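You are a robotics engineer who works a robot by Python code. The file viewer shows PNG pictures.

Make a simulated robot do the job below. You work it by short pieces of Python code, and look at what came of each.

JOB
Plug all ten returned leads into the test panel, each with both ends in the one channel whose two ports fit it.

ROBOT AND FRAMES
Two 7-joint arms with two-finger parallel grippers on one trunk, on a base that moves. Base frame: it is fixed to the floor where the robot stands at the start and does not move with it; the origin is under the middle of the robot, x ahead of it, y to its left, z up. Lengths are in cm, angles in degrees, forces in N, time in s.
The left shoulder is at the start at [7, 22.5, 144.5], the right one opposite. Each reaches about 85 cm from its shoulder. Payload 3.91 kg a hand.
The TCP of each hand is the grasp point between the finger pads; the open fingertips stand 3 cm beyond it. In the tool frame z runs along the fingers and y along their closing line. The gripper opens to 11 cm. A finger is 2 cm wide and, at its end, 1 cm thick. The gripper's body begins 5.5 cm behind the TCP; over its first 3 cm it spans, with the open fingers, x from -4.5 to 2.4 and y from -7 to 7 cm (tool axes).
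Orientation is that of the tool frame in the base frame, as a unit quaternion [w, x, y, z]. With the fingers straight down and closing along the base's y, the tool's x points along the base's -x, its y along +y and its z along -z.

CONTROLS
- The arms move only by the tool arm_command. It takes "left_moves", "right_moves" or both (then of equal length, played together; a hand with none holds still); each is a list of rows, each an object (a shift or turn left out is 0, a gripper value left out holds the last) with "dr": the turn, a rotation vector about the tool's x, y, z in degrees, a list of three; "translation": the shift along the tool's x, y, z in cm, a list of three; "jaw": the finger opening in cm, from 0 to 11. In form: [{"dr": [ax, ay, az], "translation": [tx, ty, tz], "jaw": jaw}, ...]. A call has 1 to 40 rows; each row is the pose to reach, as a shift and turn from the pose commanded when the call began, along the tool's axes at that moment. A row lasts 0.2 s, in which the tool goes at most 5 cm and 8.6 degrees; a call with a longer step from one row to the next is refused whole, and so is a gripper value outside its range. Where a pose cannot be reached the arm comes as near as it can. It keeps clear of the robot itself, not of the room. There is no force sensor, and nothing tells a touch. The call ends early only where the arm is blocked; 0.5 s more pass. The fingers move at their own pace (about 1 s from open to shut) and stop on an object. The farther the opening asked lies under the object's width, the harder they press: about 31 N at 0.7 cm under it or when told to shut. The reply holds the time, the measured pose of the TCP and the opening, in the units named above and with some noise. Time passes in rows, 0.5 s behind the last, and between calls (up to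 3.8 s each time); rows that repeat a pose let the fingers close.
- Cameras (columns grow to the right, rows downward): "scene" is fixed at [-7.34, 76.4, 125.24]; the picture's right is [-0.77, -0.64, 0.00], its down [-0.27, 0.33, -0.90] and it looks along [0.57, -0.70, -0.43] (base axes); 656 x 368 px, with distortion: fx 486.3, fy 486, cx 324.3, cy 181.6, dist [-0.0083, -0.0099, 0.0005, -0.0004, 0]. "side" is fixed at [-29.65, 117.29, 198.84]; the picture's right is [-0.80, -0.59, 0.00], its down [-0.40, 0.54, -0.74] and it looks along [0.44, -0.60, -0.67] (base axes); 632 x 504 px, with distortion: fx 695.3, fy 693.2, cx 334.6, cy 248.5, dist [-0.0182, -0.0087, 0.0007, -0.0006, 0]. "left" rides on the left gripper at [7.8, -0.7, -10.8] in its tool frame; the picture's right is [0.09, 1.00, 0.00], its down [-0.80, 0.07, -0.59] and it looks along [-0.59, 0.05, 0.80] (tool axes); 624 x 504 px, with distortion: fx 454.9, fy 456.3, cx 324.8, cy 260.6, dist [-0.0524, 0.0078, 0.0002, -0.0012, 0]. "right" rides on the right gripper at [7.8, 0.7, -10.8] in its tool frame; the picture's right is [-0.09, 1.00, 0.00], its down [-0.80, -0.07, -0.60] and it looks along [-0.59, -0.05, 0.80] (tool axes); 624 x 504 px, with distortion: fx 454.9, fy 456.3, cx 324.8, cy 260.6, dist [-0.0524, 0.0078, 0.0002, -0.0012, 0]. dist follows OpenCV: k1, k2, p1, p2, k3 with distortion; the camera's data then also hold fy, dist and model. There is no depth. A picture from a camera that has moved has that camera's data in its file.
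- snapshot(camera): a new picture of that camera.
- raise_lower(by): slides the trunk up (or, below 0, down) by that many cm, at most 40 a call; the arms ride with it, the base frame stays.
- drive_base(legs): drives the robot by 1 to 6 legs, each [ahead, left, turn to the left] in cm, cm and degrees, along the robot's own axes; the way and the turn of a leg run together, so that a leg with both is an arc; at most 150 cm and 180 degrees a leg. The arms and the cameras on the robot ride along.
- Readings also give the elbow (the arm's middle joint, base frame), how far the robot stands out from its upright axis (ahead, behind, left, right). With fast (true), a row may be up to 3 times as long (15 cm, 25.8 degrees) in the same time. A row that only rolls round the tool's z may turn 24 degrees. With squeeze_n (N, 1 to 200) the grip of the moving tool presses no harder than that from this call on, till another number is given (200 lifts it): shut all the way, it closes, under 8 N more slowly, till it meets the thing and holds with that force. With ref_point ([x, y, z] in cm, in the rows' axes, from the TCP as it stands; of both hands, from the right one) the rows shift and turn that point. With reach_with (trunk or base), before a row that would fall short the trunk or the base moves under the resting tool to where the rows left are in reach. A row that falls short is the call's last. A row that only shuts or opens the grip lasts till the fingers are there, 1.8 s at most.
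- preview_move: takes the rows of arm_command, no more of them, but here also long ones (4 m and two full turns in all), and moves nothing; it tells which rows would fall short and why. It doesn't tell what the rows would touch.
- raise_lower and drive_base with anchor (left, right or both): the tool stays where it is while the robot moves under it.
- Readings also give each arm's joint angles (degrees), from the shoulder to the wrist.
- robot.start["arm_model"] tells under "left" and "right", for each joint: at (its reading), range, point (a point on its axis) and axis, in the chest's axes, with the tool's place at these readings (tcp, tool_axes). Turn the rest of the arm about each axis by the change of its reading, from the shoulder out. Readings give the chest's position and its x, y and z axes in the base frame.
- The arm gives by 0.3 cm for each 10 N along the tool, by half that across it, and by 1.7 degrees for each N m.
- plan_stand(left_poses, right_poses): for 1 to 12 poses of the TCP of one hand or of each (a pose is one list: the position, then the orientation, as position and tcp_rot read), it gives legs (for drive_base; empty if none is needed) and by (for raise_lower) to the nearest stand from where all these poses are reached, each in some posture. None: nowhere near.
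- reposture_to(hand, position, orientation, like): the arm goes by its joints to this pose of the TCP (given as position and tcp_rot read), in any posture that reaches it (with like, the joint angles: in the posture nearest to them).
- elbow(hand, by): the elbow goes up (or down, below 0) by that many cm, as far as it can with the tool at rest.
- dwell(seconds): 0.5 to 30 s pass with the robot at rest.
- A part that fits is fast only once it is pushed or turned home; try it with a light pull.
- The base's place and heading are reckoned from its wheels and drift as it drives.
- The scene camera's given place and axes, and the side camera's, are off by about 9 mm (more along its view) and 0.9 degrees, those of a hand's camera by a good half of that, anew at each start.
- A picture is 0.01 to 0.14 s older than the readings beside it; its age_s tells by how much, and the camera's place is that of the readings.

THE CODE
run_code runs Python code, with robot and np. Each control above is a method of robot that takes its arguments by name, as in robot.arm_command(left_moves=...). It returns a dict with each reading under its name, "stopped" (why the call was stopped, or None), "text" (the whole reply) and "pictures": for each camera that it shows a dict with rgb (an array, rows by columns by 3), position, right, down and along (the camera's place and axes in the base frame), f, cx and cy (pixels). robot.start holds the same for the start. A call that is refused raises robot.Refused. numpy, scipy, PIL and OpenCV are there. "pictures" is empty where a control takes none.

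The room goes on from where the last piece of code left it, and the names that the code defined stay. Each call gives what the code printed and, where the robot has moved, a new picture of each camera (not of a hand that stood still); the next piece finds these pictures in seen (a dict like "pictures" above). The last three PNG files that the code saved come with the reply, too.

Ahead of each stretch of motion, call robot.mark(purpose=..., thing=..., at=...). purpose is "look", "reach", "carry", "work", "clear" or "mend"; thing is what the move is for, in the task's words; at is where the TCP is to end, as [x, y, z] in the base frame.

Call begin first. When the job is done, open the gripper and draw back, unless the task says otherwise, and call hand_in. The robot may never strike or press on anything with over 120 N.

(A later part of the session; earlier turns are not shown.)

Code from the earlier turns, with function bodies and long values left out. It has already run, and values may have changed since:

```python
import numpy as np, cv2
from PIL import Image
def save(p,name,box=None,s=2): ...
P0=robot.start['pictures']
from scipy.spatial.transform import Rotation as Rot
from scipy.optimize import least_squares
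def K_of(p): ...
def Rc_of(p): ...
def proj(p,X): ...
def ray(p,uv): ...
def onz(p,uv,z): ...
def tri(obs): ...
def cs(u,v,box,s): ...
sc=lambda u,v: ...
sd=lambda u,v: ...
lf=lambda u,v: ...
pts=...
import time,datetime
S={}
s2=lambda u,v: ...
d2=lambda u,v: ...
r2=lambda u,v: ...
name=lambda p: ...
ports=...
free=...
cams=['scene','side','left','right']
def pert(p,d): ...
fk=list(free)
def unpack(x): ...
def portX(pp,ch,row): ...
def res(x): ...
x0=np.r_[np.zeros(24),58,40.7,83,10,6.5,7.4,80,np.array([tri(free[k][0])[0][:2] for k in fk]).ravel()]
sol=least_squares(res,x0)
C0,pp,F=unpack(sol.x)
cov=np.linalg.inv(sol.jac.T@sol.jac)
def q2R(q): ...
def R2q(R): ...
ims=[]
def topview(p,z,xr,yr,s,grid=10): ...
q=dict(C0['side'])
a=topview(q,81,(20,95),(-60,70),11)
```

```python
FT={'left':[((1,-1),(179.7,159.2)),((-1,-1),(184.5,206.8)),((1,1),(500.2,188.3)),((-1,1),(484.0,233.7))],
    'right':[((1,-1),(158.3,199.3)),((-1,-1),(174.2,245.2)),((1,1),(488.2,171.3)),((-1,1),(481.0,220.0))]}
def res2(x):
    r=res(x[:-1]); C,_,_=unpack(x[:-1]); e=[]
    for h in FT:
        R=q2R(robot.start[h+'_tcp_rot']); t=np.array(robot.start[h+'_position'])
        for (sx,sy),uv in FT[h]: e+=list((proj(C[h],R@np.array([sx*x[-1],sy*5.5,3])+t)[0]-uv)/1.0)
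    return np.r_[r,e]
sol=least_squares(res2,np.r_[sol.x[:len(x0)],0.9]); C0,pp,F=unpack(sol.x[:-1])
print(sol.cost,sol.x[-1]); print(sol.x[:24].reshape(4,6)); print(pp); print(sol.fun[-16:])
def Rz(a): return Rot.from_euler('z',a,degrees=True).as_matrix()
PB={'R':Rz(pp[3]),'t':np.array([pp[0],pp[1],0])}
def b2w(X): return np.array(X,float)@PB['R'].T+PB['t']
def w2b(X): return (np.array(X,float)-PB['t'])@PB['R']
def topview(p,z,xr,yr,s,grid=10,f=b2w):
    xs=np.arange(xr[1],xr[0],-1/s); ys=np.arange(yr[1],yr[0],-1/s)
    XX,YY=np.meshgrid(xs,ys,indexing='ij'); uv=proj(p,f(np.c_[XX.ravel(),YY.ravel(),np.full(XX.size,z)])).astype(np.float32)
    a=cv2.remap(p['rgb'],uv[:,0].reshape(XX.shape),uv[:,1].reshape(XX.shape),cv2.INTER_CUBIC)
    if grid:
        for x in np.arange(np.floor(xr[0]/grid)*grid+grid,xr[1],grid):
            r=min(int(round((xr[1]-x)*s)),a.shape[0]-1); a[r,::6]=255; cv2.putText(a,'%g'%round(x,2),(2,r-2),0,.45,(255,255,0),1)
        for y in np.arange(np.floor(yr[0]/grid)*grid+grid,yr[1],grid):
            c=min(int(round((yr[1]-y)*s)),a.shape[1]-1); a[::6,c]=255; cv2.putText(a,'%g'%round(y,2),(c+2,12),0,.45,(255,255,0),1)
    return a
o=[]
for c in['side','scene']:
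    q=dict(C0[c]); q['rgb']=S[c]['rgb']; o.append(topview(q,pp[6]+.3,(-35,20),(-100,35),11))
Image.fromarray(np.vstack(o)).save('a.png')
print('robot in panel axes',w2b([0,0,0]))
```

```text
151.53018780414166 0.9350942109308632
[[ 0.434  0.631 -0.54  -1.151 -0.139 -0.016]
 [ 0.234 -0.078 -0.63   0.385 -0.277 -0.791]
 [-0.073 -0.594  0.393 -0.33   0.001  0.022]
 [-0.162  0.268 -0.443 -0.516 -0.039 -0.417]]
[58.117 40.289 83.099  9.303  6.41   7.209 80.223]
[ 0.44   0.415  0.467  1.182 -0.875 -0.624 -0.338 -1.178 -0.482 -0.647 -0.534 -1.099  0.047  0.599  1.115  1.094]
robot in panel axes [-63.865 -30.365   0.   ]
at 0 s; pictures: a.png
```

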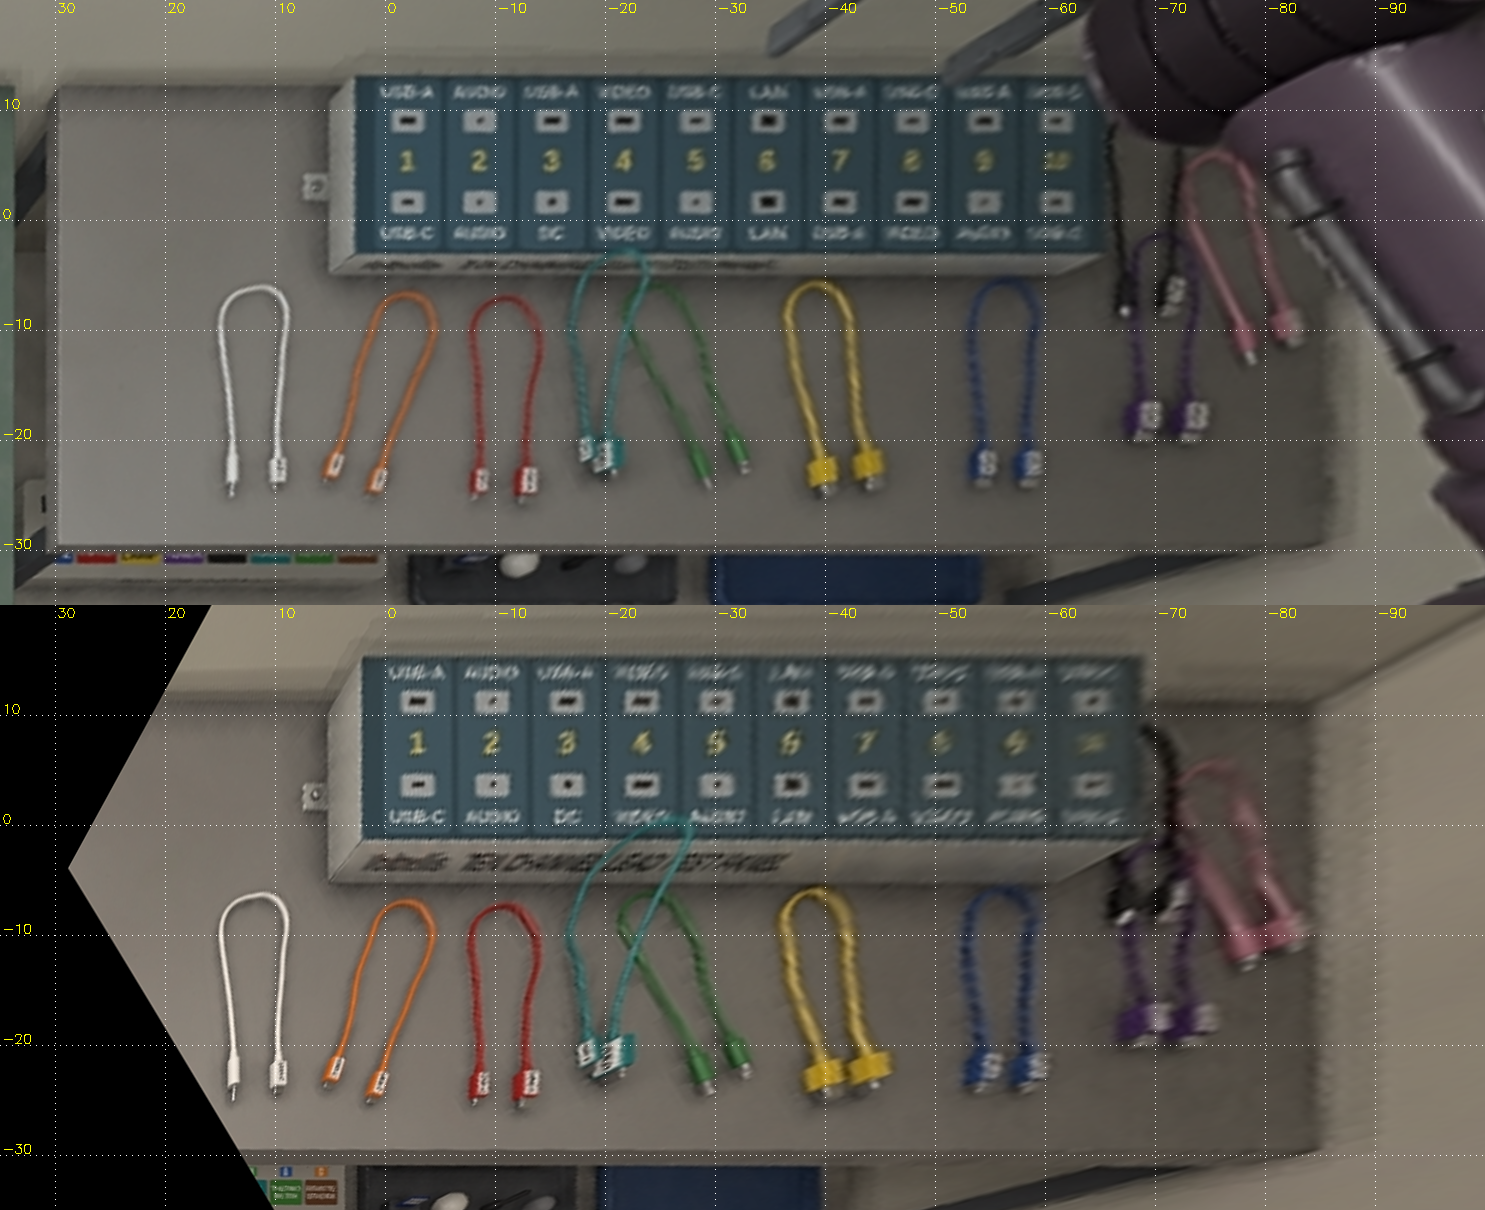

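```python
AM=robot.start['arm_model']
def fkarm(h,q):
    m=AM[h]; R=np.eye(3); t=np.zeros(3); P=[];A=[]
    for i in range(7):
        ax=np.array(m['axis'][i]); ax=ax/np.linalg.norm(ax); p=np.array(m['point'][i])
        P.append(R@p+t); A.append(R@ax)
        Ri=Rot.from_rotvec(ax*np.radians(q[i]-m['at'][i])).as_matrix()
        t=t+R@(p-Ri@p); R=R@Ri
    T=np.array(m['tool_axes']).T; U,_,Vt=np.linalg.svd(T)
    return R@np.array(m['tcp'])+t,R@(U@Vt),np.array(P),np.array(A)
def ik(h,p,R,q0,wmid=0.0,it=60):
    lo,hi=np.array(AM[h]['range']).T; q=np.array(q0,float)
    for k in range(it):
        t,Rr,P,A=fkarm(h,q); e=np.r_[p-t,20*Rot.from_matrix(R@Rr.T).as_rotvec()]
        J=np.vstack([np.cross(A,t-P).T,20*A.T])
        Ji=J.T@np.linalg.inv(J@J.T+1.0*np.eye(6)); dq=Ji@e
        if wmid and k<it-8:
            s=(q-(lo+hi)/2)/((hi-lo)/2); dq+=(np.eye(7)-Ji@J)@(-wmid*s**5)
        n=np.abs(dq).max(); dq*=min(1,.3/max(n,1e-9)); q=np.clip(q+np.degrees(dq),lo,hi)
        if not wmid and np.linalg.norm(e)<.01: break
    t,Rr,P,A=fkarm(h,q); e=np.r_[p-t,20*Rot.from_matrix(R@Rr.T).as_rotvec()]
    return q,np.linalg.norm(e),np.minimum(q-lo,hi-q).min(),P
def Ry(a): return Rot.from_euler('y',a,degrees=True).as_matrix()
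def Rx(a): return Rot.from_euler('x',a,degrees=True).as_matrix()
RD=np.diag([-1.,1,-1])
def Rt(pitch,yaw=0):  # pitch>0: fingers lean back to the robot, <0: ahead
    return Rz(yaw)@Ry(pitch)@RD
print(Rt(45)[:,2],Rt(-45)[:,2])
qL=robot.start['left_joint angles']; qR=robot.start['right_joint angles']
for ub in(-60,-64):
  for zc in(144.5,135,125,115):
    for nm,u,z,pt in[('grasp',-21,83,45),('far',5.5,87,-45),('near',-2,87,-45),('wait',-15,92,-45)]:
        s=''
        for dv in(-20,-10,0,10,25):
            q,e,m,P=ik('left',np.array([u-ub,dv,z-zc]),Rt(pt),qL,0.5)
            s+=' | %4.1f m%3.0f'%(e,m)
            if dv==10: s+=str(q.round(0))+str((P[3]+[ub,0,zc]).round(0))
        print(ub,zc,nm.ljust(5),s)
```

```text
[-0.707  0.    -0.707] [ 0.707  0.    -0.707]
-60 144.5 grasp  | 18.4 m  0 | 17.1 m  0 | 17.7 m  0 | 17.5 m  0[  51.  -11. -147.    8.   -9.   84.  172.][-32.  16. 125.] | 18.7 m  0
-60 144.5 far    | 17.5 m  8 |  6.6 m  9 |  1.5 m 14 |  0.0 m 28[ 39.   5. -69.  32.   4. -25.  67.][-34.  23. 122.] |  0.0 m 38
-60 144.5 near   | 19.7 m  0 |  2.1 m  0 |  0.0 m 25 |  0.0 m 40[ 28.  17. -69.  58.  12. -36.  63.][-39.  30. 119.] |  0.0 m 57
-60 144.5 wait   |  0.0 m  3 |  0.0 m 24 |  0.0 m 40 |  0.0 m 52[ 15.  33. -74.  92.  32. -49.  50.][-46.  37. 119.] |  0.0 m 46
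-60 135 grasp  | 16.1 m  0 | 13.6 m  0 | 12.6 m  0 |  7.8 m  0[  70.  -11. -147.   35.  -59.   72.  141.][-27.  16. 123.] |  6.7 m  0
-60 135 far    | 15.1 m  6 |  0.0 m  4 |  0.0 m 28 |  0.0 m 42[ 39.  19. -65.  63.  -4. -43.  69.][-34.  31. 113.] |  0.0 m 59
-60 135 near   |  5.1 m  0 |  0.0 m 19 |  0.0 m 37 |  0.0 m 51[ 31.  28. -68.  81.   4. -50.  67.][-39.  35. 112.] |  0.0 m 59
-60 135 wait   |  0.0 m 12 |  0.0 m 31 |  0.0 m 40 |  0.0 m 33[ 25.  42. -80. 111.  29. -63.  55.][-43.  41. 114.] |  0.0 m 28
-60 125 grasp  | 15.1 m  0 |  5.3 m  0 |  0.0 m  2 |  0.0 m  5[  84.   -0. -136.   55.  -79.   57.  135.][-24.  21. 120.] |  0.0 m  2
-60 125 far    |  6.5 m  0 |  0.0 m 18 |  0.0 m 35 |  0.0 m 49[ 43.  26. -60.  79. -19. -54.  78.][-34.  34. 106.] |  0.0 m 58
-60 125 near   |  0.0 m  5 |  0.0 m 26 |  0.0 m 43 |  0.0 m 47[ 36.  34. -61.  97. -15. -61.  80.][-38.  38. 105.] |  0.0 m 44
-60 125 wait   |  0.0 m 14 |  0.0 m 24 |  0.0 m 29 |  0.0 m 19[ 29.  47. -65. 125. -14. -76.  87.][-42.  43. 107.] |  0.0 m 14
-60 115 grasp  | 14.0 m  0 |  2.8 m  0 |  0.0 m  8 |  0.0 m  6[ 100.    5. -135.   74.  -78.   62.  142.][-24.  24. 119.] |  0.0 m  1
-60 115 far    |  1.2 m  0 |  0.0 m 20 |  0.0 m 35 |  0.0 m 43[ 45.  25. -45.  88. -41. -64.  86.][-33.  34.  96.] |  0.0 m 38
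-60 115 near   |  0.0 m  8 |  0.0 m 25 |  0.0 m 36 |  0.0 m 39[ 30.  26. -37. 105. -41. -73.  83.][-38.  35.  92.] |  0.0 m 35
-60 115 wait   |  0.0 m 12 |  9.4 m  0 |  9.5 m  0 |  4.8 m  0[  94.   34. -100.  130.  -84.  -47.  172.][-28.  38. 117.] |  0.0 m  6
-64 144.5 grasp  | 19.4 m  0 | 18.7 m  0 | 20.0 m  0 | 19.0 m  0[  59.   -6. -147.   21.    0.   79.  172.][-33.  18. 128.] | 19.1 m  0
-64 144.5 far    | 18.1 m  9 |  8.3 m  9 |  4.2 m 15 |  1.7 m 17[ 45.  -1. -71.  19.   0. -20.  71.][-36.  20. 124.] |  0.3 m  8
-64 144.5 near   | 17.1 m  8 |  5.3 m  8 |  0.0 m 18 |  0.0 m 35[ 33.  12. -69.  47.   8. -31.  65.][-40.  27. 120.] |  0.0 m 51
-64 144.5 wait   |  1.7 m  0 |  0.0 m 22 |  0.0 m 39 |  0.0 m 54[ 19.  31. -72.  87.  24. -48.  56.][-48.  36. 120.] |  0.0 m 52
-64 135 grasp  | 17.5 m  0 | 15.3 m  0 | 16.6 m  0 | 16.3 m  0[  72.  -12. -147.   32.  -35.   84.  160.][-30.  15. 125.] | 18.6 m  0
-64 135 far    | 17.0 m  7 |  5.0 m  7 |  0.0 m 20 |  0.0 m 36[ 44.  13. -65.  49.  -6. -37.  70.][-36.  28. 115.] |  0.0 m 52
-64 135 near   | 10.4 m  0 |  0.0 m 14 |  0.0 m 32 |  0.0 m 47[ 35.  24. -66.  72.  -1. -46.  69.][-40.  33. 113.] |  0.0 m 64
-64 135 wait   |  0.0 m 10 |  0.0 m 30 |  0.0 m 44 |  0.0 m 39[ 28.  40. -74. 105.  15. -62.  65.][-46.  40. 114.] |  0.0 m 34
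-64 125 grasp  | 16.6 m  0 | 10.4 m  0 |  9.1 m  0 |  7.0 m  0[  86.  -10. -147.   47.  -65.   77.  138.][-28.  16. 121.] |  8.7 m  0
-64 125 far    |  9.1 m  0 |  0.0 m 10 |  0.0 m 30 |  0.0 m 44[ 48.  21. -60.  68. -20. -49.  77.][-36.  32. 107.] |  0.0 m 57
-64 125 near   |  1.9 m  0 |  0.0 m 22 |  0.0 m 39 |  0.0 m 53[ 39.  30. -60.  88. -18. -57.  79.][-40.  36. 105.] |  0.0 m 53
-64 125 wait   |  0.0 m 13 |  0.0 m 29 |  0.0 m 33 |  0.0 m 25[ 27.  42. -56. 119. -21. -73.  86.][-46.  41. 105.] |  0.0 m 21
-64 115 grasp  | 15.2 m  0 |  4.7 m  0 |  2.6 m  0 |  1.8 m  0[ 101.   -5. -147.   61.  -74.   77.  135.][-28.  18. 119.] |  6.5 m  0
-64 115 far    |  7.4 m  0 |  0.0 m 16 |  0.0 m 32 |  0.0 m 45[ 51.  22. -49.  77. -39. -58.  85.][-34.  32.  98.] |  0.0 m 40
-64 115 near   |  0.0 m  4 |  0.0 m 23 |  0.0 m 37 |  0.0 m 42[ 38.  26. -41.  96. -42. -68.  85.][-39.  34.  94.] |  0.0 m 37
-64 115 wait   |  0.0 m 11 |  0.0 m 15 |  4.7 m  0 |  0.6 m  0[ 91.  37. -96. 123. -81. -47. 172.][-32.  39. 115.] |  0.0 m 14
at 0 s; pictures: none, as the robot has not moved
```

```python
rng=np.random.default_rng(0)
def rod(ax,a):
    x,y,z=ax; c=np.cos(a); s=np.sin(a); C=1-c
    return np.array([[c+x*x*C,x*y*C-z*s,x*z*C+y*s],[y*x*C+z*s,c+y*y*C,y*z*C-x*s],[z*x*C-y*s,z*y*C+x*s,c+z*z*C]])
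AMc={}
for h in AM:
    m=AM[h]; ax=np.array(m['axis']); ax/=np.linalg.norm(ax,axis=1)[:,None]; U,_,Vt=np.linalg.svd(np.array(m['tool_axes']).T)
    AMc[h]=(ax,np.array(m['point']),np.array(m['at']),np.array(m['tcp']),U@Vt)
def fkarm(h,q):
    ax,pt,at,tcp,T=AMc[h]; R=np.eye(3); t=np.zeros(3); P=np.zeros((7,3));A=np.zeros((7,3)); d=np.radians(np.array(q)-at)
    for i in range(7):
        P[i]=R@pt[i]+t; A[i]=R@ax[i]; R=R@rod(ax[i],d[i]); t=P[i]-R@pt[i]
    return R@tcp+t,R@T,P,A
seeds={'down':[30,10,-10,40,0,-90,0],'out':[60,30,-80,70,-70,-30,90],'up':[90,10,-135,60,-70,60,135]}
def mir(q): return np.array(q)*[1,1,-1,1,-1,1,-1]
print(fkarm('left',seeds['down'])[0],fkarm('right',mir(seeds['down']))[0])
t0=time.time()
for ub in(-60,):
  for zc in(144.5,138,132,125,118):
    for nm,u,z,pt in[('grasp',-21,83,45)]:
      for sn,sq in seeds.items():
        s=''
        for dv in(-20,-10,0,10,25):
            q,e,m,P=ik('left',np.array([u-ub,dv,z-zc]),Rt(pt),sq,0.5)
            s+=' | %4.1f m%3.0f'%(e,m)
            if dv==10: s+=str(q.round(0))+str((P[3]+[ub,0,zc]).round(0))
        print(ub,zc,sn.ljust(5),s)
print(time.time()-t0)
```

```text
[ 49.561  33.253 -56.206] [ 49.308 -36.437 -55.77 ]
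-60 144.5 down   | 17.6 m  0 |  8.0 m  0 |  3.6 m  2 |  1.6 m 12[ 32. -11.  -2.  21.  -0. -97.  11.][-36.  17. 121.] |  0.3 m  2
-60 144.5 out    | 17.5 m  0 |  7.7 m  0 |  3.9 m  4 |  1.6 m 12[ 33. -11.  -2.  19.  -0. -96.  11.][-36.  17. 121.] | 18.7 m  0
-60 144.5 up     | 18.3 m  0 | 17.2 m  0 | 17.7 m  0 | 17.5 m  0[  51.  -11. -147.    8.   -9.   84.  172.][-32.  16. 125.] | 18.7 m  0
-60 138 down   | 17.3 m  0 |  6.7 m  0 |  0.0 m  4 |  0.0 m  3[  25.  -10.   -8.   41.   11. -112.    2.][-39.  17. 112.] |  0.0 m  1
-60 138 out    | 17.3 m  0 |  6.5 m  0 | 15.6 m  0 | 12.5 m  0[  67.  -12. -147.   32.  -46.   76.  152.][-27.  15. 125.] | 12.4 m  0
-60 138 up     | 16.9 m  0 | 14.8 m  0 | 15.6 m  0 | 12.5 m  0[  67.  -12. -147.   32.  -46.   76.  152.][-27.  15. 125.] | 12.4 m  0
-60 132 down   | 17.6 m  0 |  7.2 m  0 |  1.5 m  0 |  4.5 m  0[  20.   -9.  -11.   59.   11. -115.    4.][-42.  17. 105.] |  5.5 m  0
-60 132 out    | 17.8 m  0 | 10.9 m  0 |  8.7 m  0 |  2.2 m  0[  73.   -9. -147.   38.  -71.   66.  133.][-26.  17. 122.] |  0.2 m  0
-60 132 up     | 14.7 m  0 | 10.9 m  0 |  8.7 m  0 |  2.2 m  0[  73.   -9. -147.   38.  -71.   66.  133.][-26.  17. 122.] |  0.2 m  0
-60 125 down   | 18.4 m  0 |  8.2 m  0 |  8.0 m  0 | 10.8 m  0[  19.   -9.  -12.   73.    9. -115.    7.][-42.  17.  98.] | 11.9 m  0
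-60 125 out    | 15.1 m  0 |  5.3 m  0 |  0.0 m  2 |  0.0 m  5[  84.   -0. -136.   55.  -79.   57.  135.][-24.  21. 120.] |  0.0 m  2
-60 125 up     | 15.1 m  0 |  5.3 m  0 |  0.0 m  2 |  0.0 m  5[  84.   -0. -136.   55.  -79.   57.  135.][-24.  21. 120.] |  0.0 m  2
-60 118 down   | 20.7 m  0 | 11.7 m  0 | 14.0 m  0 | 17.2 m  0[  22.   -9.  -12.   83.    8. -115.    9.][-41.  17.  91.] | 18.7 m  0
-60 118 out    | 14.0 m  0 |  3.8 m  0 |  0.0 m  8 |  0.0 m  6[  95.    5. -134.   69.  -78.   59.  140.][-23.  23. 119.] |  0.0 m  2
-60 118 up     | 14.0 m  0 |  3.8 m  0 |  0.0 m  8 |  0.0 m  6[  95.    5. -134.   69.  -78.   59.  140.][-23.  23. 119.] |  0.0 m  2
4.895970344543457
at 0 s; pictures: none, as the robot has not moved
```

```python
def best_ik(h,p,R,seedl,wm=0.5):
    b=None
    for sq in seedl:
        q,e,m,P=ik(h,p,R,sq,wm,it=40)
        sc_=m if e<.2 else -e
        if b is None or sc_>b[0]: b=(sc_,q,P)
    return b
def tcp_from_apex(A,R): return np.array(A)-R@np.array([-.93,0,3])
for pt in(45,40,35,30):
  for fam in('down','up'):
    for zc in((144.5,140,136,132) if fam=='down' else (128,122,116,110)):
        s=''
        for dv in(-10,-5,0,5,10,20,30,40,50):
            R=Rt(pt); p=tcp_from_apex([-21.5+58.5,dv,80.3-zc],R)
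            b=best_ik('left',p,R,[seeds[fam]]); s+=' %5.1f'%b[0]
        print(pt,fam,zc,s)
```

```text
45 down 144.5   -7.8  -4.7  -3.3  -2.0  -1.2   7.2  -0.3  -2.1  -5.1
45 down 140   -7.0  -2.3  -0.6   8.5   7.7   4.4   5.5  12.8  -2.6
45 down 136   -6.8  -1.4   3.2   1.0  -0.9  -2.1  -1.6   1.2   5.1
45 down 132   -6.3  -1.9  -1.8  -3.6  -4.7  -5.8  -5.4  -3.4   2.0
45 up 128   -6.9  -4.9  -1.4   5.2   5.6   3.3   0.3  -5.9 -26.5
45 up 122   -3.3   0.6   8.9   6.1   5.5   3.6   0.0  -4.8 -20.6
45 up 116   -2.8   4.4   7.3   6.5   6.0   3.7  -0.7  -8.4 -18.6
45 up 110   -1.1   7.0   7.6   6.9   6.4   3.6  -4.7 -13.9 -23.2
40 down 144.5   -7.2  -3.2  -1.8  -0.3  13.8  16.2  17.7  -0.3  -3.7
40 down 140   -7.0  -1.2   4.9   8.5   7.7   5.2   6.0  10.8  -0.8
40 down 136   -7.3  -0.7   4.5   1.7  -0.3  -1.3  -0.9   2.0  11.6
40 down 132   -7.0   0.0  -1.4  -2.9  -3.9  -4.8  -4.4  -2.6   1.9
40 up 128   -4.1  -0.2   6.3   5.2   5.5   4.8   2.3  -0.2 -12.7
40 up 122   -3.6   5.8   5.6   6.1   6.2   4.9   1.5  -0.3  -6.0
40 up 116   -0.9   6.2   6.2   6.6   6.6   4.6   0.2  -3.1  -9.6
40 up 110    1.4   6.4   6.5   6.8   6.7   4.1  -0.3  -8.7 -15.9
35 down 144.5   -7.0  -2.0   3.6  10.6  13.9  16.3  17.3  23.4  -2.0
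35 down 140   -6.1   1.6   5.2   9.6   8.9   6.9   7.6  11.4  21.9
35 down 136   -4.5   0.5   6.1   3.2   1.3  -0.2   0.3   3.6  10.8
35 down 132   -5.3   1.9  -0.7  -1.9  -2.7  -3.5  -3.2  -1.6   2.9
35 up 128   -4.9   5.4   5.1   6.2   6.7   6.3   4.3   1.2  -0.4
35 up 122   -0.6   5.1   6.1   6.9   7.2   6.0   2.8   0.0  -1.1
35 up 116    4.0   5.7   6.7   7.3   7.4   5.4   1.2  -0.4  -4.6
35 up 110    5.6   6.0   6.9   7.4   7.3   4.7   0.0  -5.1 -11.2
30 down 144.5   -5.0  -1.1   7.8  11.2  14.5  18.0  18.7  23.1  -0.2
30 down 140   -4.2   2.6   6.5  11.0  11.0   9.3  10.0  13.0  21.0
30 down 136   -3.4   2.3   7.8   5.4   3.7   2.3   3.0   5.8  11.8
30 down 132   -3.0   3.9   0.7  -0.7  -1.4  -2.1  -1.8  -0.4   4.5
30 up 128   -1.3   4.5   6.1   7.2   7.8   7.5   5.8   3.4   0.9
30 up 122    4.1   5.5   6.8   7.7   8.0   6.9   3.9   0.3  -0.7
30 up 116    4.8   6.1   7.3   7.9   8.0   6.1   1.9  -0.5  -1.5
30 up 110    5.2   6.0   6.8   7.9   7.8   5.2   0.0  -2.5  -8.0
at 0 s; pictures: none, as the robot has not moved
```

```python
q=dict(C0['left']); q['rgb']=S['left']['rgb']
a=topview(q,pp[2],(-6,13),(-42,7),32,grid=0); Image.fromarray(a).save('a.png')
o=[]
for ch,row in[(1,0),(2,0),(3,0),(4,0),(6,0),(1,1)]:
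    u=row*7.2; v=-(ch-1)*6.4
    a=topview(q,pp[2],(u-2,u+2),(v-2,v+2),60,grid=0); o.append(a)
    g=a.mean(2); hi=np.percentile(g[80:160,60:180],80); lo=g.min()
    c=g[75:165,60:180]; lo=np.percentile(c,.5)
    m=(c<(hi+lo)/2); ys,xs=np.nonzero(m)
    G=(g>(hi+np.median(g[:20]))/2); Y,X=np.nonzero(G[40:200])
    print(ch,row,'hole',(np.ptp(xs)+1)/60,(np.ptp(ys)+1)/60,'lo,hi',lo,hi,'area',np.clip((hi-c)/(hi-42),-.2,2).sum()/3600,'plate',(np.ptp(X)+1)/60,(np.ptp(Y)+1)/60)
Image.fromarray(np.hstack(o)).save('b.png')
```

```text
1 0 hole 0.9666666666666667 0.38333333333333336 lo,hi 27.666666666666668 170.66666666666666 area 0.40498704663212415 plate 2.8666666666666667 2.0166666666666666
2 0 hole 0.4666666666666667 0.43333333333333335 lo,hi 26.333333333333332 167.33333333333334 area 0.21059249408983471 plate 2.85 2.0
3 0 hole 0.6833333333333333 0.65 lo,hi 26.333333333333332 162.33333333333334 area 0.409732994767621 plate 2.85 2.0
4 0 hole 1.55 0.6 lo,hi 24.666666666666668 157.33333333333334 area 1.0141353564547209 plate 2.8333333333333335 2.033333333333333
6 0 hole 1.3333333333333333 0.9166666666666666 lo,hi 22.333333333333332 146.0 area 1.3719284188034189 plate 2.8666666666666667 2.0
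1 1 hole 1.35 0.5833333333333334 lo,hi 24.333333333333332 166.33333333333334 area 0.8419876377718202 plate 2.8833333333333333 2.0166666666666666
at 0 s; pictures: a.png, b.png
```

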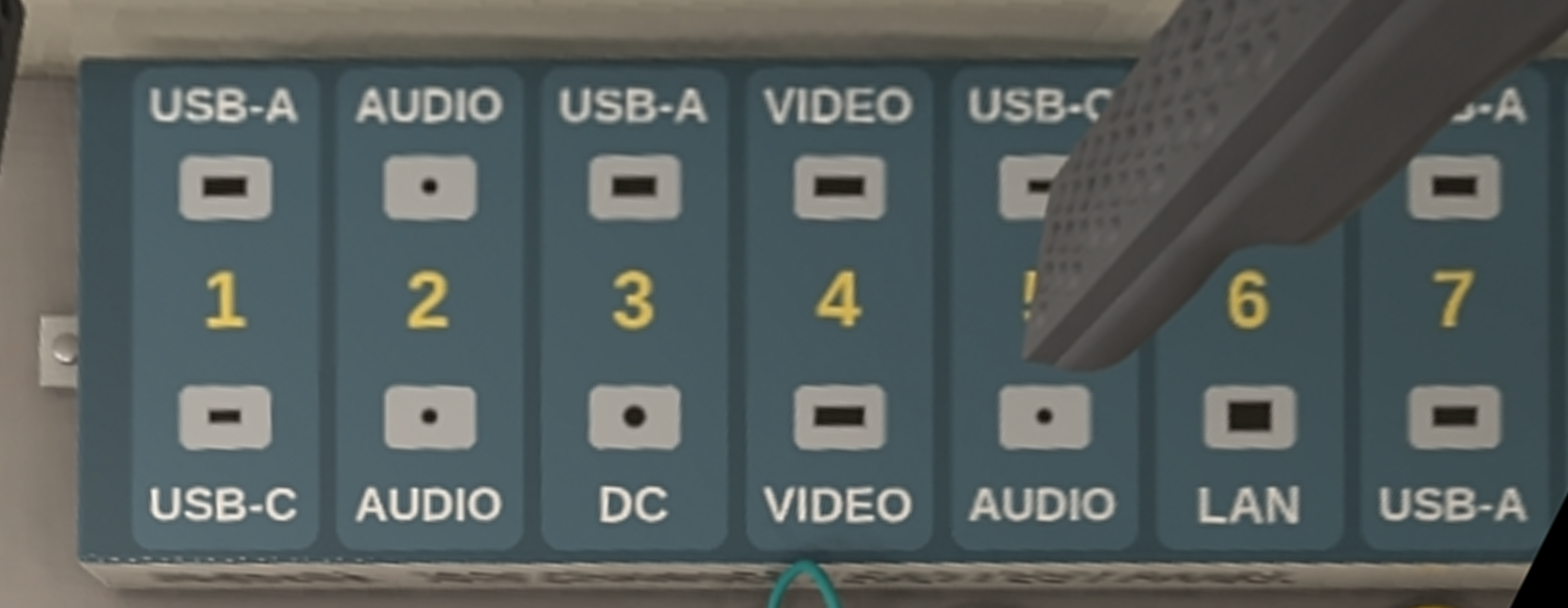

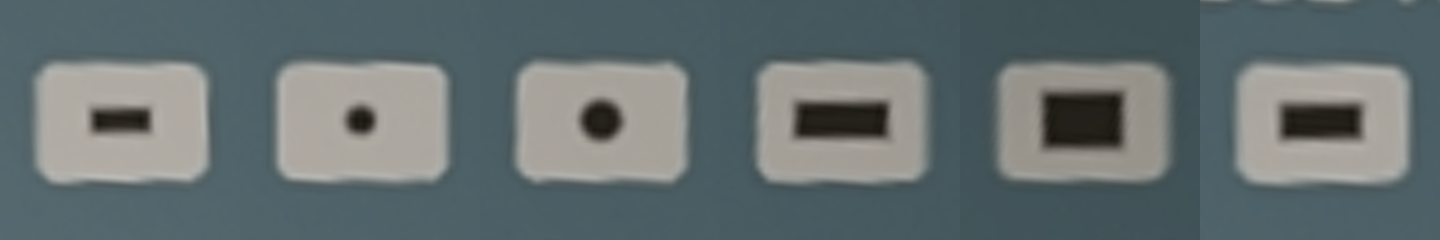

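```python
def boxedges(lo,hi):
    c=np.array([[x,y,z] for x in(lo[0],hi[0]) for y in(lo[1],hi[1]) for z in(lo[2],hi[2])],float)
    return [(c[i],c[j]) for i in range(8) for j in range(i) if (c[i]!=c[j]).sum()==1]
def overlay(p,box,s,segs,gain=1.0,col=(255,0,0)):
    a=cv2.resize(np.ascontiguousarray(p['rgb'][box[1]:box[3],box[0]:box[2]]),None,fx=s,fy=s,interpolation=cv2.INTER_CUBIC)
    a=np.clip(a*gain,0,255).astype(np.uint8)
    for A,B in segs:
        uv=(proj(p,[A,B])-box[:2]+.5)*s-.5
        cv2.line(a,tuple((uv[0]*16).astype(int).tolist()),tuple((uv[1]*16).astype(int).tolist()),col,1,cv2.LINE_AA,4)
    return a
o=[]
for c,h,box in[('side','left',(210,20,340,210)),('scene','right',(470,0,600,100))]:
    q=dict(C0[c]); q['rgb']=S[c]['rgb']; R=q2R(robot.start[h+'_tcp_rot']); t=np.array(robot.start[h+'_position'])
    E=boxedges((-4.5,-7,-8.5),(2.4,7,-5.5))+boxedges((7.6,-.2,-11),(8,.2,-10.6))+[(np.array([0,5.5,3.]),np.array([0,-5.5,3.]))]
    o.append(overlay(q,box,6,[(R@a+t,R@b+t) for a,b in E],1.8))
Image.fromarray(o[0]).save('a.png');Image.fromarray(o[1]).save('b.png')
```

```text
at 0 s; pictures: a.png, b.png
```

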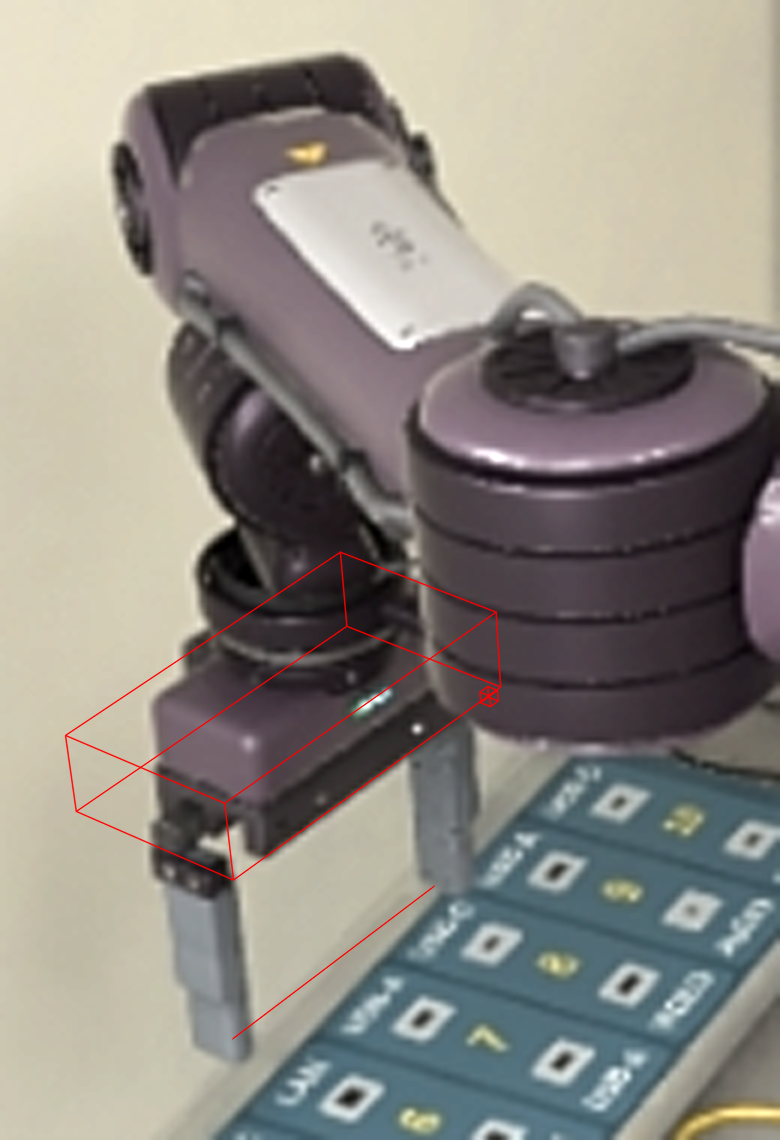

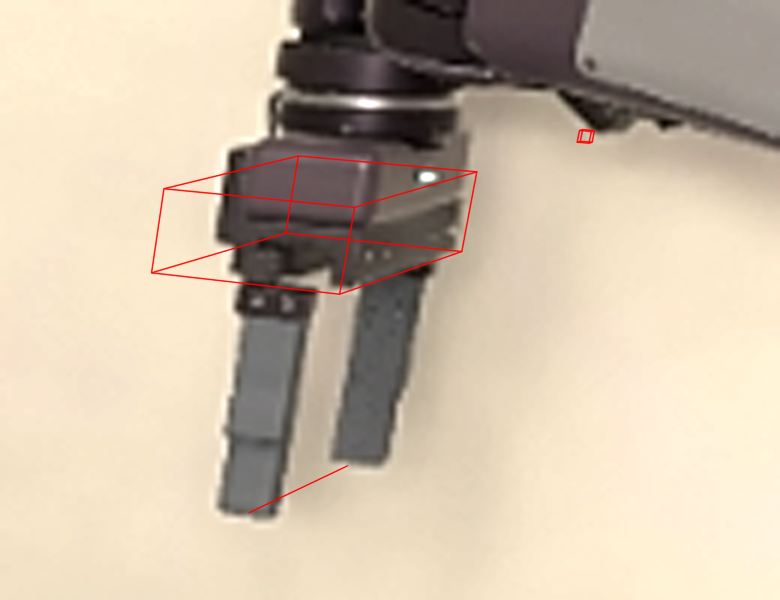

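```python
print('leg foot',w2b(onz(C0['side'],[(437,315)],0)), 'base disc',w2b(onz(C0['side'],[(403,420),(455,366),(583,440)],25)))
ZB=80.2; ZP=83.2
def chest_pose(st,p,R):
    ub,vb,hd,zc=st; Rc=Rz(hd); return Rc.T@(np.array(p)-[ub,vb,zc]),Rc.T@R
def marg(h,st,A,R,fam=('down',)):
    p,Rr=chest_pose(st,tcp_from_apex(A,R),R)
    sl=[seeds[f] if h=='left' else mir(seeds[f]) for f in fam]
    b=best_ik(h,p,Rr,sl); return b[0],b[1],b[2]@Rz(st[2]).T+[st[0],st[1],st[3]]
for hd in(0,-9.3,-20,-30):
  for zc in(144.5,141):
    for vb in(-24,-30):
        st=(-59,vb,hd,zc); s=''
        for A,R in[([-22,-12.5,80.3],Rt(45)),([-22,-12.5,90],Rt(45)),([-20,-30,80.3],Rt(45,20)),([7.2,0,85],Rt(-45)),([0,0,85],Rt(-45)),([7.2,-19,85],Rt(-45))]:
            m,q,P=marg('left',st,A,R); s+=' | %5.1f e%3.0f j6%4.0f j7%4.0f'%(m,q[3],q[5],q[6])
        print(st,s)
```

```text
leg foot [[-27.841 -88.263   0.   ]] base disc [[-39.042 -22.438  25.   ]
 [-46.149 -47.918  25.   ]
 [-87.644 -38.561  25.   ]]
(-59, -24, 0, 144.5)  |  -0.9 e 16 j6 -95 j7   9 |  -2.4 e 55 j6-115 j7   2 |  -4.4 e 21 j6 -89 j7  32 |  33.7 e 46 j6 -20 j7  23 |  38.2 e 66 j6 -24 j7  24 |  20.2 e 30 j6 -26 j7  52
(-59, -30, 0, 144.5)  |   5.0 e  7 j6 -91 j7   4 |  -3.1 e 58 j6-115 j7  -1 |  -2.9 e 19 j6 -91 j7  28 |  35.0 e 44 j6 -17 j7  15 |  38.4 e 64 j6 -21 j7  18 |  27.0 e 40 j6 -24 j7  40
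(-59, -24, 0, 141)  |   9.7 e 32 j6-105 j7  10 |  -5.6 e 63 j6-115 j7   4 |  -2.2 e  2 j6 -84 j7  33 |  36.2 e 57 j6 -27 j7  24 |  39.9 e 75 j6 -30 j7  24 |  26.0 e 45 j6 -34 j7  47
(-59, -30, 0, 141)  |   7.3 e 38 j6-108 j7   2 |  -6.3 e 67 j6-115 j7  -0 |  -0.5 e 12 j6 -91 j7  29 |  36.9 e 55 j6 -25 j7  17 |  39.7 e 73 j6 -27 j7  20 |  31.1 e 53 j6 -32 j7  38
(-59, -24, -9.3, 144.5)  |  13.8 e 33 j6-101 j7   9 |  -3.7 e 66 j6-115 j7   2 |  -2.0 e 19 j6 -88 j7  32 |  37.9 e 57 j6 -22 j7  21 |  40.3 e 73 j6 -24 j7  24 |  30.2 e 47 j6 -30 j7  42
(-59, -30, -9.3, 144.5)  |  11.9 e 38 j6-103 j7   3 |  -4.2 e 69 j6-115 j7  -1 |   5.0 e  7 j6 -85 j7  27 |  38.4 e 54 j6 -20 j7  15 |  39.4 e 71 j6 -21 j7  19 |  34.3 e 53 j6 -27 j7  34
(-59, -24, -9.3, 141)  |   4.7 e 48 j6-110 j7   1 |  -6.8 e 74 j6-115 j7   4 |   8.5 e 17 j6 -91 j7  46 |  39.4 e 67 j6 -28 j7  23 |  41.4 e 82 j6 -29 j7  25 |  33.6 e 58 j6 -36 j7  40
(-59, -30, -9.3, 141)  |   3.4 e 51 j6-112 j7  -2 |  -7.3 e 76 j6-115 j7  -0 |   8.3 e 35 j6-100 j7  13 |  39.2 e 64 j6 -26 j7  17 |  39.9 e 80 j6 -27 j7  21 |  36.9 e 63 j6 -34 j7  33
(-59, -24, -20, 144.5)  |   9.3 e 49 j6-106 j7   0 |  -4.6 e 76 j6-115 j7   1 |  11.3 e 27 j6 -91 j7  23 |  39.6 e 66 j6 -22 j7  22 |  39.6 e 79 j6 -22 j7  25 |  36.9 e 59 j6 -31 j7  37
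(-59, -30, -20, 144.5)  |   8.5 e 51 j6-107 j7  -3 |  -4.8 e 78 j6-115 j7  -3 |  13.1 e 36 j6 -97 j7   4 |  39.2 e 62 j6 -20 j7  15 |  37.2 e 76 j6 -19 j7  20 |  39.1 e 64 j6 -29 j7  32
(-59, -24, -20, 141)  |   1.9 e 60 j6-113 j7  -1 |  -7.6 e 83 j6-115 j7   3 |   7.9 e 40 j6-100 j7   5 |  40.0 e 75 j6 -28 j7  23 |  39.7 e 88 j6 -28 j7  26 |  39.2 e 69 j6 -38 j7  35
(-59, -30, -20, 141)  |   1.3 e 62 j6-114 j7  -5 |  -7.9 e 85 j6-115 j7  -2 |   9.2 e 50 j6-106 j7   4 |  38.8 e 71 j6 -26 j7  17 |  36.6 e 85 j6 -25 j7  21 |  40.8 e 73 j6 -35 j7  31
(-59, -24, -30, 144.5)  |   7.4 e 58 j6-108 j7  -4 |  -4.9 e 83 j6-115 j7  -1 |  12.2 e 39 j6 -96 j7  -1 |  38.0 e 71 j6 -21 j7  22 |  35.5 e 83 j6 -20 j7  26 |  40.5 e 68 j6 -32 j7  36
(-59, -30, -30, 144.5)  |   7.2 e 59 j6-108 j7  -7 |  -5.0 e 84 j6-115 j7  -6 |  13.7 e 49 j6-101 j7  -1 |  37.1 e 66 j6 -19 j7  15 |  32.6 e 79 j6 -17 j7  19 |  41.0 e 72 j6 -29 j7  33
(-59, -24, -30, 141)  |   0.7 e 68 j6-114 j7  -4 |  -7.9 e 90 j6-115 j7   1 |   9.9 e 53 j6-105 j7   2 |  37.4 e 79 j6 -27 j7  23 |  34.2 e 91 j6 -25 j7  26 |  42.2 e 77 j6 -38 j7  34
(-59, -30, -30, 141)  |   0.6 e 69 j6-114 j7  -7 |  -8.0 e 91 j6-115 j7  -5 |   5.9 e 61 j6-109 j7   3 |  35.7 e 75 j6 -25 j7  16 |  31.0 e 87 j6 -22 j7  21 |  42.0 e 80 j6 -34 j7  32
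at 0 s; pictures: none, as the robot has not moved
```

```python
def obs_pose(T,az,dist=27,pitch=-35,hgt=8):
    R=Rt(pitch,az); cam=np.array(T)+Rz(az)@np.array([-dist,0,hgt]); tcp=cam-R@np.array([7.8,0,-10.8])
    return tcp+R@np.array([-.93,0,3]),R
for zc in(144.5,136,128):
  for vb in(-20,-14):
    st=(-59,vb,-9.3,zc); s=''
    for A,R in[([-22,-12.5,80.3],Rt(42)),([7.2,0,85],Rt(-48))]:
        m,q,P=marg('left',st,A,R); s+=' | %5.1f e%3.0f'%(m,q[3])
    for az in(35,50,65):
        A,R=obs_pose([7.2,0,83.2],az); m,q,P=marg('right',st,A,R); s+=' || %5.1f e%3.0f %s'%(m,q[3],A.round(0))
    print(st,s)

from scipy.spatial.transform import Slerp
from scipy.interpolate import PchipInterpolator
last=dict(robot.start); LOG=[]
MOUNT={}
for h,sg in(('left',1),('right',-1)):
    p=P0[h]; R=q2R(robot.start[h+'_tcp_rot'])
    MOUNT[h]=(R.T@Rc_of(p),np.array([7.8,-.7*sg,-10.8]))
def rd(h): return np.array(last[h+'_position']),q2R(last[h+'_tcp_rot'])
def rb(h):
    t,R=rd(h); return w2b(t),PB['R'].T@R
APX=np.array([-.93,0,3])
def ypr(R): # yaw,pitch,roll of Rt
    return Rot.from_matrix(R@RD.T).as_euler('ZYX',degrees=True)
def show():
    for h in('left','right'):
        t,R=rb(h); print(h,'apex',(t+R@APX).round(2),'ypr',ypr(R).round(1),'gap',last[h+'_finger_gap'],'q',np.round(last[h+'_joint angles']).astype(int).tolist(),'elbow',w2b(last[h+'_elbow']).round(0))
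    print('t',last['t'],'chest',w2b(last['chest position']).round(1),'hd',round(last['robot x, y, heading'][2]-np.degrees(np.arctan2(PB['R'][1,0],PB['R'][0,0])),1),'stopped',last['stopped'])
def upd(r):
    global last
    last=dict(r); LOG.append({k:v for k,v in r.items() if k!='pictures'}); return r
def path(start,wps,vmax=3.6,wmax=7.5,nmin=1,ease=True):
    # start and wps: (apex point, R, jaw or None) in panel axes; smooth curve through them
    P=[start]+list(wps); X=np.array([p[0] for p in P],float); R0=P[0][1]
    rv=np.array([Rot.from_matrix(p[1]@R0.T).as_rotvec() for p in P])
    d=[max(np.linalg.norm(X[i+1]-X[i])/vmax,np.degrees(np.linalg.norm(Rot.from_matrix(P[i+1][1]@P[i][1].T).as_rotvec()))/wmax,1e-3) for i in range(len(P)-1)]
    s=np.r_[0,np.cumsum(d)]; fx=PchipInterpolator(s,X); fr=PchipInterpolator(s,rv)
    return s,fx,fr,R0
def sample(pa,n):
    s,fx,fr,R0=pa; k=np.arange(1,n+1); w=np.minimum(1,np.minimum(k/2.2,(n+1-k)/2.8)); ss=np.cumsum(w)/w.sum()*s[-1]
    return [(fx(x),Rot.from_rotvec(fr(x)).as_matrix()@R0,x) for x in ss]
def torows(start,seq):
    t0=start[0]-start[1]@APX; R0=start[1]
    return [{'translation':(R0.T@(A-R@APX-t0)).round(4).tolist(),'dr':np.degrees(Rot.from_matrix(R0.T@R).as_rotvec()).round(3).tolist()} for A,R,_ in seq]
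def okrows(rows,vm=4.8,wm=8.4):
    t=np.zeros(3);R=Rot.identity()
    for r in rows:
        t2=np.array(r['translation']);R2=Rot.from_rotvec(np.radians(r['dr']))
        if np.linalg.norm(t2-t)>vm or np.degrees((R.inv()*R2).magnitude())>wm: return False
        t,R=t2,R2
    return True
def cur(h):
    t,R=rb(h); return (t+R@APX,R)
def plan(W,n=None,jaw={},start={},vmax=3.6,wmax=7.5):
    st={h:start.get(h) or cur(h) for h in W}; pa={h:path(st[h],W[h],vmax,wmax) for h in W}
    n=n or int(np.ceil(max(p[0][-1] for p in pa.values())+1.2))
    while True:
        rows={h:torows(st[h],sample(pa[h],n)) for h in W}
        if all(okrows(r) for r in rows.values()): break
        n+=1
    for h,j in jaw.items():
        j,k=j if isinstance(j,tuple) else (j,0)
        rows[h][min(k,n-1)]['jaw']=j
    return {h+'_moves':r for h,r in rows.items()}
def tcpw(A,R): return b2w(np.array(A)-R@APX).round(1).tolist()
def go(W,purpose=None,thing=None,n=None,jaw={},start={},vmax=3.6,wmax=7.5,**kw):
    m=plan(W,n,jaw,start,vmax,wmax)
    if purpose:
        h=list(W)[0]; robot.mark(purpose=purpose,thing=thing,at=tcpw(*W[h][-1][:2]))
    r=upd(robot.arm_command(**m,**kw))
    if r['stopped']: print('STOPPED',r['text'])
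    return r
def snap(c,n=1):
    L=[robot.snapshot(camera=c)['pictures'][c] for i in range(n)]; p=dict(L[0])
    if n>1: p['rgb']=np.mean([l['rgb'] for l in L],0).round().astype(np.uint8)
    p['cam']=c; p['read']={k:v for k,v in last.items() if k not in('pictures','text','arm_model')}
    return p
show()
```

```text
(-59, -20, -9.3, 144.5)  |  15.4 e 36 |  37.1 e 57 ||  -7.9 e  9 [-3. -7. 85.] ||  -8.0 e 19 [-0. -9. 85.] ||  -7.0 e  3 [  2. -11.  85.]
(-59, -14, -9.3, 144.5)  |  12.3 e 20 |  35.3 e 54 ||  12.6 e 34 [-3. -7. 85.] ||   4.2 e 14 [-0. -9. 85.] ||  -3.0 e  2 [  2. -11.  85.]
(-59, -20, -9.3, 136)  |  -1.5 e 64 |  41.0 e 78 ||  12.9 e 49 [-3. -7. 85.] ||  12.4 e 39 [-0. -9. 85.] ||  -1.7 e 13 [  2. -11.  85.]
(-59, -14, -9.3, 136)  |   0.0 e 57 |  40.3 e 77 ||  21.6 e 60 [-3. -7. 85.] ||  20.6 e 49 [-0. -9. 85.] ||   9.2 e 22 [  2. -11.  85.]
(-59, -20, -9.3, 128)  |  -8.4 e 81 |  42.0 e 92 ||  16.2 e 64 [-3. -7. 85.] ||  17.3 e 56 [-0. -9. 85.] ||  10.4 e 33 [  2. -11.  85.]
(-59, -14, -9.3, 128)  |  -7.1 e 75 |  42.0 e 91 ||  22.9 e 73 [-3. -7. 85.] ||  23.2 e 63 [-0. -9. 85.] ||  17.1 e 41 [  2. -11.  85.]
left apex [ -6.95  -9.32 110.8 ] ypr [-9.4  0.2 -0. ] gap 11.01 q [88, 51, -95, 87, -84, -1, 125] elbow [-29.  10. 144.]
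right apex [-40.19 -74.04  99.51] ypr [-9.3  0.1  0. ] gap 10.99 q [-18, -5, 28, 121, 19, -104, -47] elbow [-68. -51. 116.]
t 0.0 chest [-63.4 -30.4 144.5] hd -9.0 stopped None
at 0 s; pictures: none, as the robot has not moved
```

```python
from scipy.ndimage import map_coordinates, gaussian_filter
TYPES={1:('C','A'),2:('AU','AU'),3:('DC','A'),4:('V','V'),5:('AU','C'),6:('L','L'),7:('A','A'),8:('V','C'),9:('AU','A'),10:('C','C')}
HOLE={'C':(.39,.97),'A':(.59,1.34),'V':(.59,1.54),'L':(.94,1.31),'AU':(.49,.49),'DC':(.69,.69)}
def port(ch,row): return np.array([7.2*row,-6.4*(ch-1),ZP])
PLU,PLV=1.0,1.425
def edge_model():
    X=[];N=[];I=[]
    for ch in range(1,11):
        for row in(0,1):
            c=port(ch,row)
            for s in(-1,1):
                for v in np.linspace(-1.05,1.05,11): X.append(c+[s*PLU,v,0]);N.append([s,0,0]);I.append(ch*2+row)
                for u in np.linspace(-.6,.6,7): X.append(c+[u,s*PLV,0]);N.append([0,s,0]);I.append(ch*2+row)
    return np.array(X),np.array(N,float),np.array(I)
EX,EN,EI=edge_model()
def mkcam(p,R,t):
    q={k:p[k] for k in('f','fy','cx','cy','dist','rgb') if k in p}; q['position']=np.array(t); q['right'],q['down'],q['along']=R.T; q['R']=R
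    for k in('cam','read'): 
        if k in p: q[k]=p[k]
    return q
def fproj(p,R,t,X):
    Xc=(np.atleast_2d(X)-t)@R; x=Xc[:,0]/Xc[:,2]; y=Xc[:,1]/Xc[:,2]; k1,k2,p1,p2,k3=p['dist']; r2=x*x+y*y; f=1+k1*r2+k2*r2*r2
    return np.c_[p['f']*(x*f+2*p1*x*y+p2*(r2+2*x*x))+p['cx'],p['fy']*(y*f+p1*(r2+2*y*y)+2*p2*x*y)+p['cy']]
def find_edges(p,R,t,rad=4):
    im=p['rgb'].astype(float); H,Wd=im.shape[:2]; Xc=(EX-t)@R
    ok=(Xc[:,2]>3)&(np.abs(Xc[:,0])<.85*Xc[:,2])&(np.abs(Xc[:,1])<.7*Xc[:,2]); idx=np.nonzero(ok)[0]
    if len(idx)==0: return idx,np.zeros((0,2)),np.zeros((0,2))
    X,N=EX[idx],EN[idx]; uv=fproj(p,R,t,X); T=np.cross([0,0,1],N)
    tg=fproj(p,R,t,X+.05*T)-uv; tg/=np.linalg.norm(tg,axis=1)[:,None]; n=np.c_[-tg[:,1],tg[:,0]]
    n*=np.sign(((fproj(p,R,t,X+.05*N)-uv)*n).sum(1))[:,None]
    ss=np.arange(-rad-3,rad+3.01,.25); pr=np.zeros((len(idx),len(ss),3))
    for d in(-1,0,1):
        Q=uv[:,None]+ss[None,:,None]*n[:,None]+d*tg[:,None]
        for c in range(3): pr[...,c]+=map_coordinates(im[...,c],[Q[...,1],Q[...,0]],order=1,mode='nearest')/3
    g=pr@np.array([.6,.3,.1]); dg=-np.gradient(g,axis=1); dgs=gaussian_filter(dg,(0,2))
    k=np.argmax(dgs[:,12:-12],1)+12; out=[];good=[]
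    for i in range(len(idx)):
        a,b=pr[i,k[i]-9],pr[i,k[i]+9]; w=np.clip(dg[i,k[i]-7:k[i]+8]-.2*dgs[i,k[i]],0,None)
        s=(w*ss[k[i]-7:k[i]+8]).sum()/max(w.sum(),1e-9); e=uv[i]+s*n[i]; out.append(e)
        good.append(3<e[0]<Wd-4 and 3<e[1]<H-4 and a[0]>1.45*b[0] and b[2]>1.1*b[0] and b[1]>1.08*b[0] and b[1]<1.7*b[0] and a[0]>.95*a[2] and a[0]<1.35*a[2] and 12<k[i]<len(ss)-13)
    good=np.array(good); return idx[good],np.array(out)[good],n[good]
def blobs(p):
    im=cv2.GaussianBlur(p['rgb'],(0,0),.8).astype(float); R_,G_,B_=im.transpose(2,0,1)
    teal=(B_>1.12*R_)&(G_>1.08*R_)&(G_<1.7*R_)&(B_<1.25*G_)&(B_>25); lvl=np.median(R_[teal]) if teal.any() else 60
    m=((R_>1.5*lvl)&(R_>.95*B_)&(R_<1.35*B_)).astype(np.uint8); cs_,_=cv2.findContours(m,cv2.RETR_EXTERNAL,cv2.CHAIN_APPROX_NONE); out=[]
    cs_,hi=cv2.findContours(m,cv2.RETR_CCOMP,cv2.CHAIN_APPROX_NONE)
    for c,h_ in zip(cs_,hi[0]):
        A=cv2.contourArea(c)
        if h_[3]<0 and A>40 and A/cv2.contourArea(cv2.convexHull(c))>.88:
            M=cv2.moments(c); out.append((M['m10']/A,M['m01']/A,A))
    return np.array(out).reshape(-1,3)
PORTS=np.array([port(c,r) for c in range(1,11) for r in(0,1)])
def pnp(p,R0,t0,sp=.5,sr=.6,coarse=True,verbose=True):
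    def pose(x): return Rot.from_rotvec(np.radians(x[3:6])).as_matrix()@R0,t0+x[:3]
    x=np.zeros(7); pri=lambda x:np.r_[x[:3]/sp,x[3:6]/sr]
    if coarse:
        B=blobs(p); Xs=[];Us=[]
        for b in B:
            d=ray(mkcam(p,R0,t0),b[:2])[0]
            if d[2]>-.03: continue
            X=t0+d*(ZP-t0[2])/d[2]; e=(PORTS-X)[:,:2]; j=np.argmin(np.linalg.norm(e,axis=1))
            c=fproj(p,R0,t0,PORTS[j]+np.array([[1,1.42,0],[1,-1.42,0],[-1,-1.42,0],[-1,1.42,0]])); A=cv2.contourArea(c.astype(np.float32))
            if np.linalg.norm(e[j])<3 and .65<b[2]/A<1.35: Xs.append(PORTS[j]);Us.append(b[:2])
        if Xs:
            x=least_squares(lambda x:np.r_[((fproj(p,*pose(x),np.array(Xs))-Us)/1.5).ravel(),pri(x),x[6]],x,loss='soft_l1').x
    for rad in(5,3,2):
        idx,E,n=find_edges(p,*pose(x),rad)
        if len(idx)<15: print('pnp: few edges',len(idx)); return None
        f=lambda x:np.r_[(((fproj(p,*pose(x),EX[idx])-E)*n).sum(1)+x[6])/.4,pri(x),x[6]/.5]
        s=least_squares(f,x,loss='cauchy'); x=s.x
    r=s.fun[:len(idx)]*.4; inl=np.abs(r)<.8; q=mkcam(p,*pose(x)); q['edges']=(idx[inl],E[inl],n[inl]); q['dx']=x
    q['sd']=np.sqrt(np.diag(np.linalg.inv(s.jac.T@s.jac+1e-9*np.eye(7))))
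    if verbose: print('pnp',p.get('cam',''),'n',inl.sum(),'/',len(idx),'plates',len(set(EI[idx[inl]])),'rms %.2f'%r[inl].std(),'dx',x.round(2),'sd',q['sd'][:3].round(3))
    return q
dz=pp[2]-ZP
FIX={}
for c in['left','scene','side']:
    p=dict(S[c]); p['cam']=c; q=pnp(p,PB['R'].T@Rc_of(C0[c]),w2b(C0[c]['position'])-[0,0,dz],coarse=(c=='left'),sp=1,sr=1); FIX[c]=q
q=FIX['left']; a=overlay(q,(0,60,500,260),3,[])
for e in q['edges'][1]: cv2.circle(a,(int((e[0]+.5)*3),int((e[1]-60+.5)*3)),1,(255,0,0),-1)
Image.fromarray(a).save('a.png')
```

```text
pnp left n 487 / 487 plates 14 rms 0.13 dx [-0.17 -0.03 -0.08  0.07 -0.28  0.01 -0.11] sd [0.06  0.034 0.035]
pnp scene n 357 / 357 plates 20 rms 0.10 dx [-0.5  -0.06 -0.17  0.09 -0.32  0.13 -0.01] sd [0.229 0.073 0.202]
pnp side n 449 / 449 plates 20 rms 0.07 dx [ 0.37 -0.12  0.05 -0.    0.16  0.02  0.01] sd [0.318 0.124 0.466]
at 0 s; pictures: a.png
```

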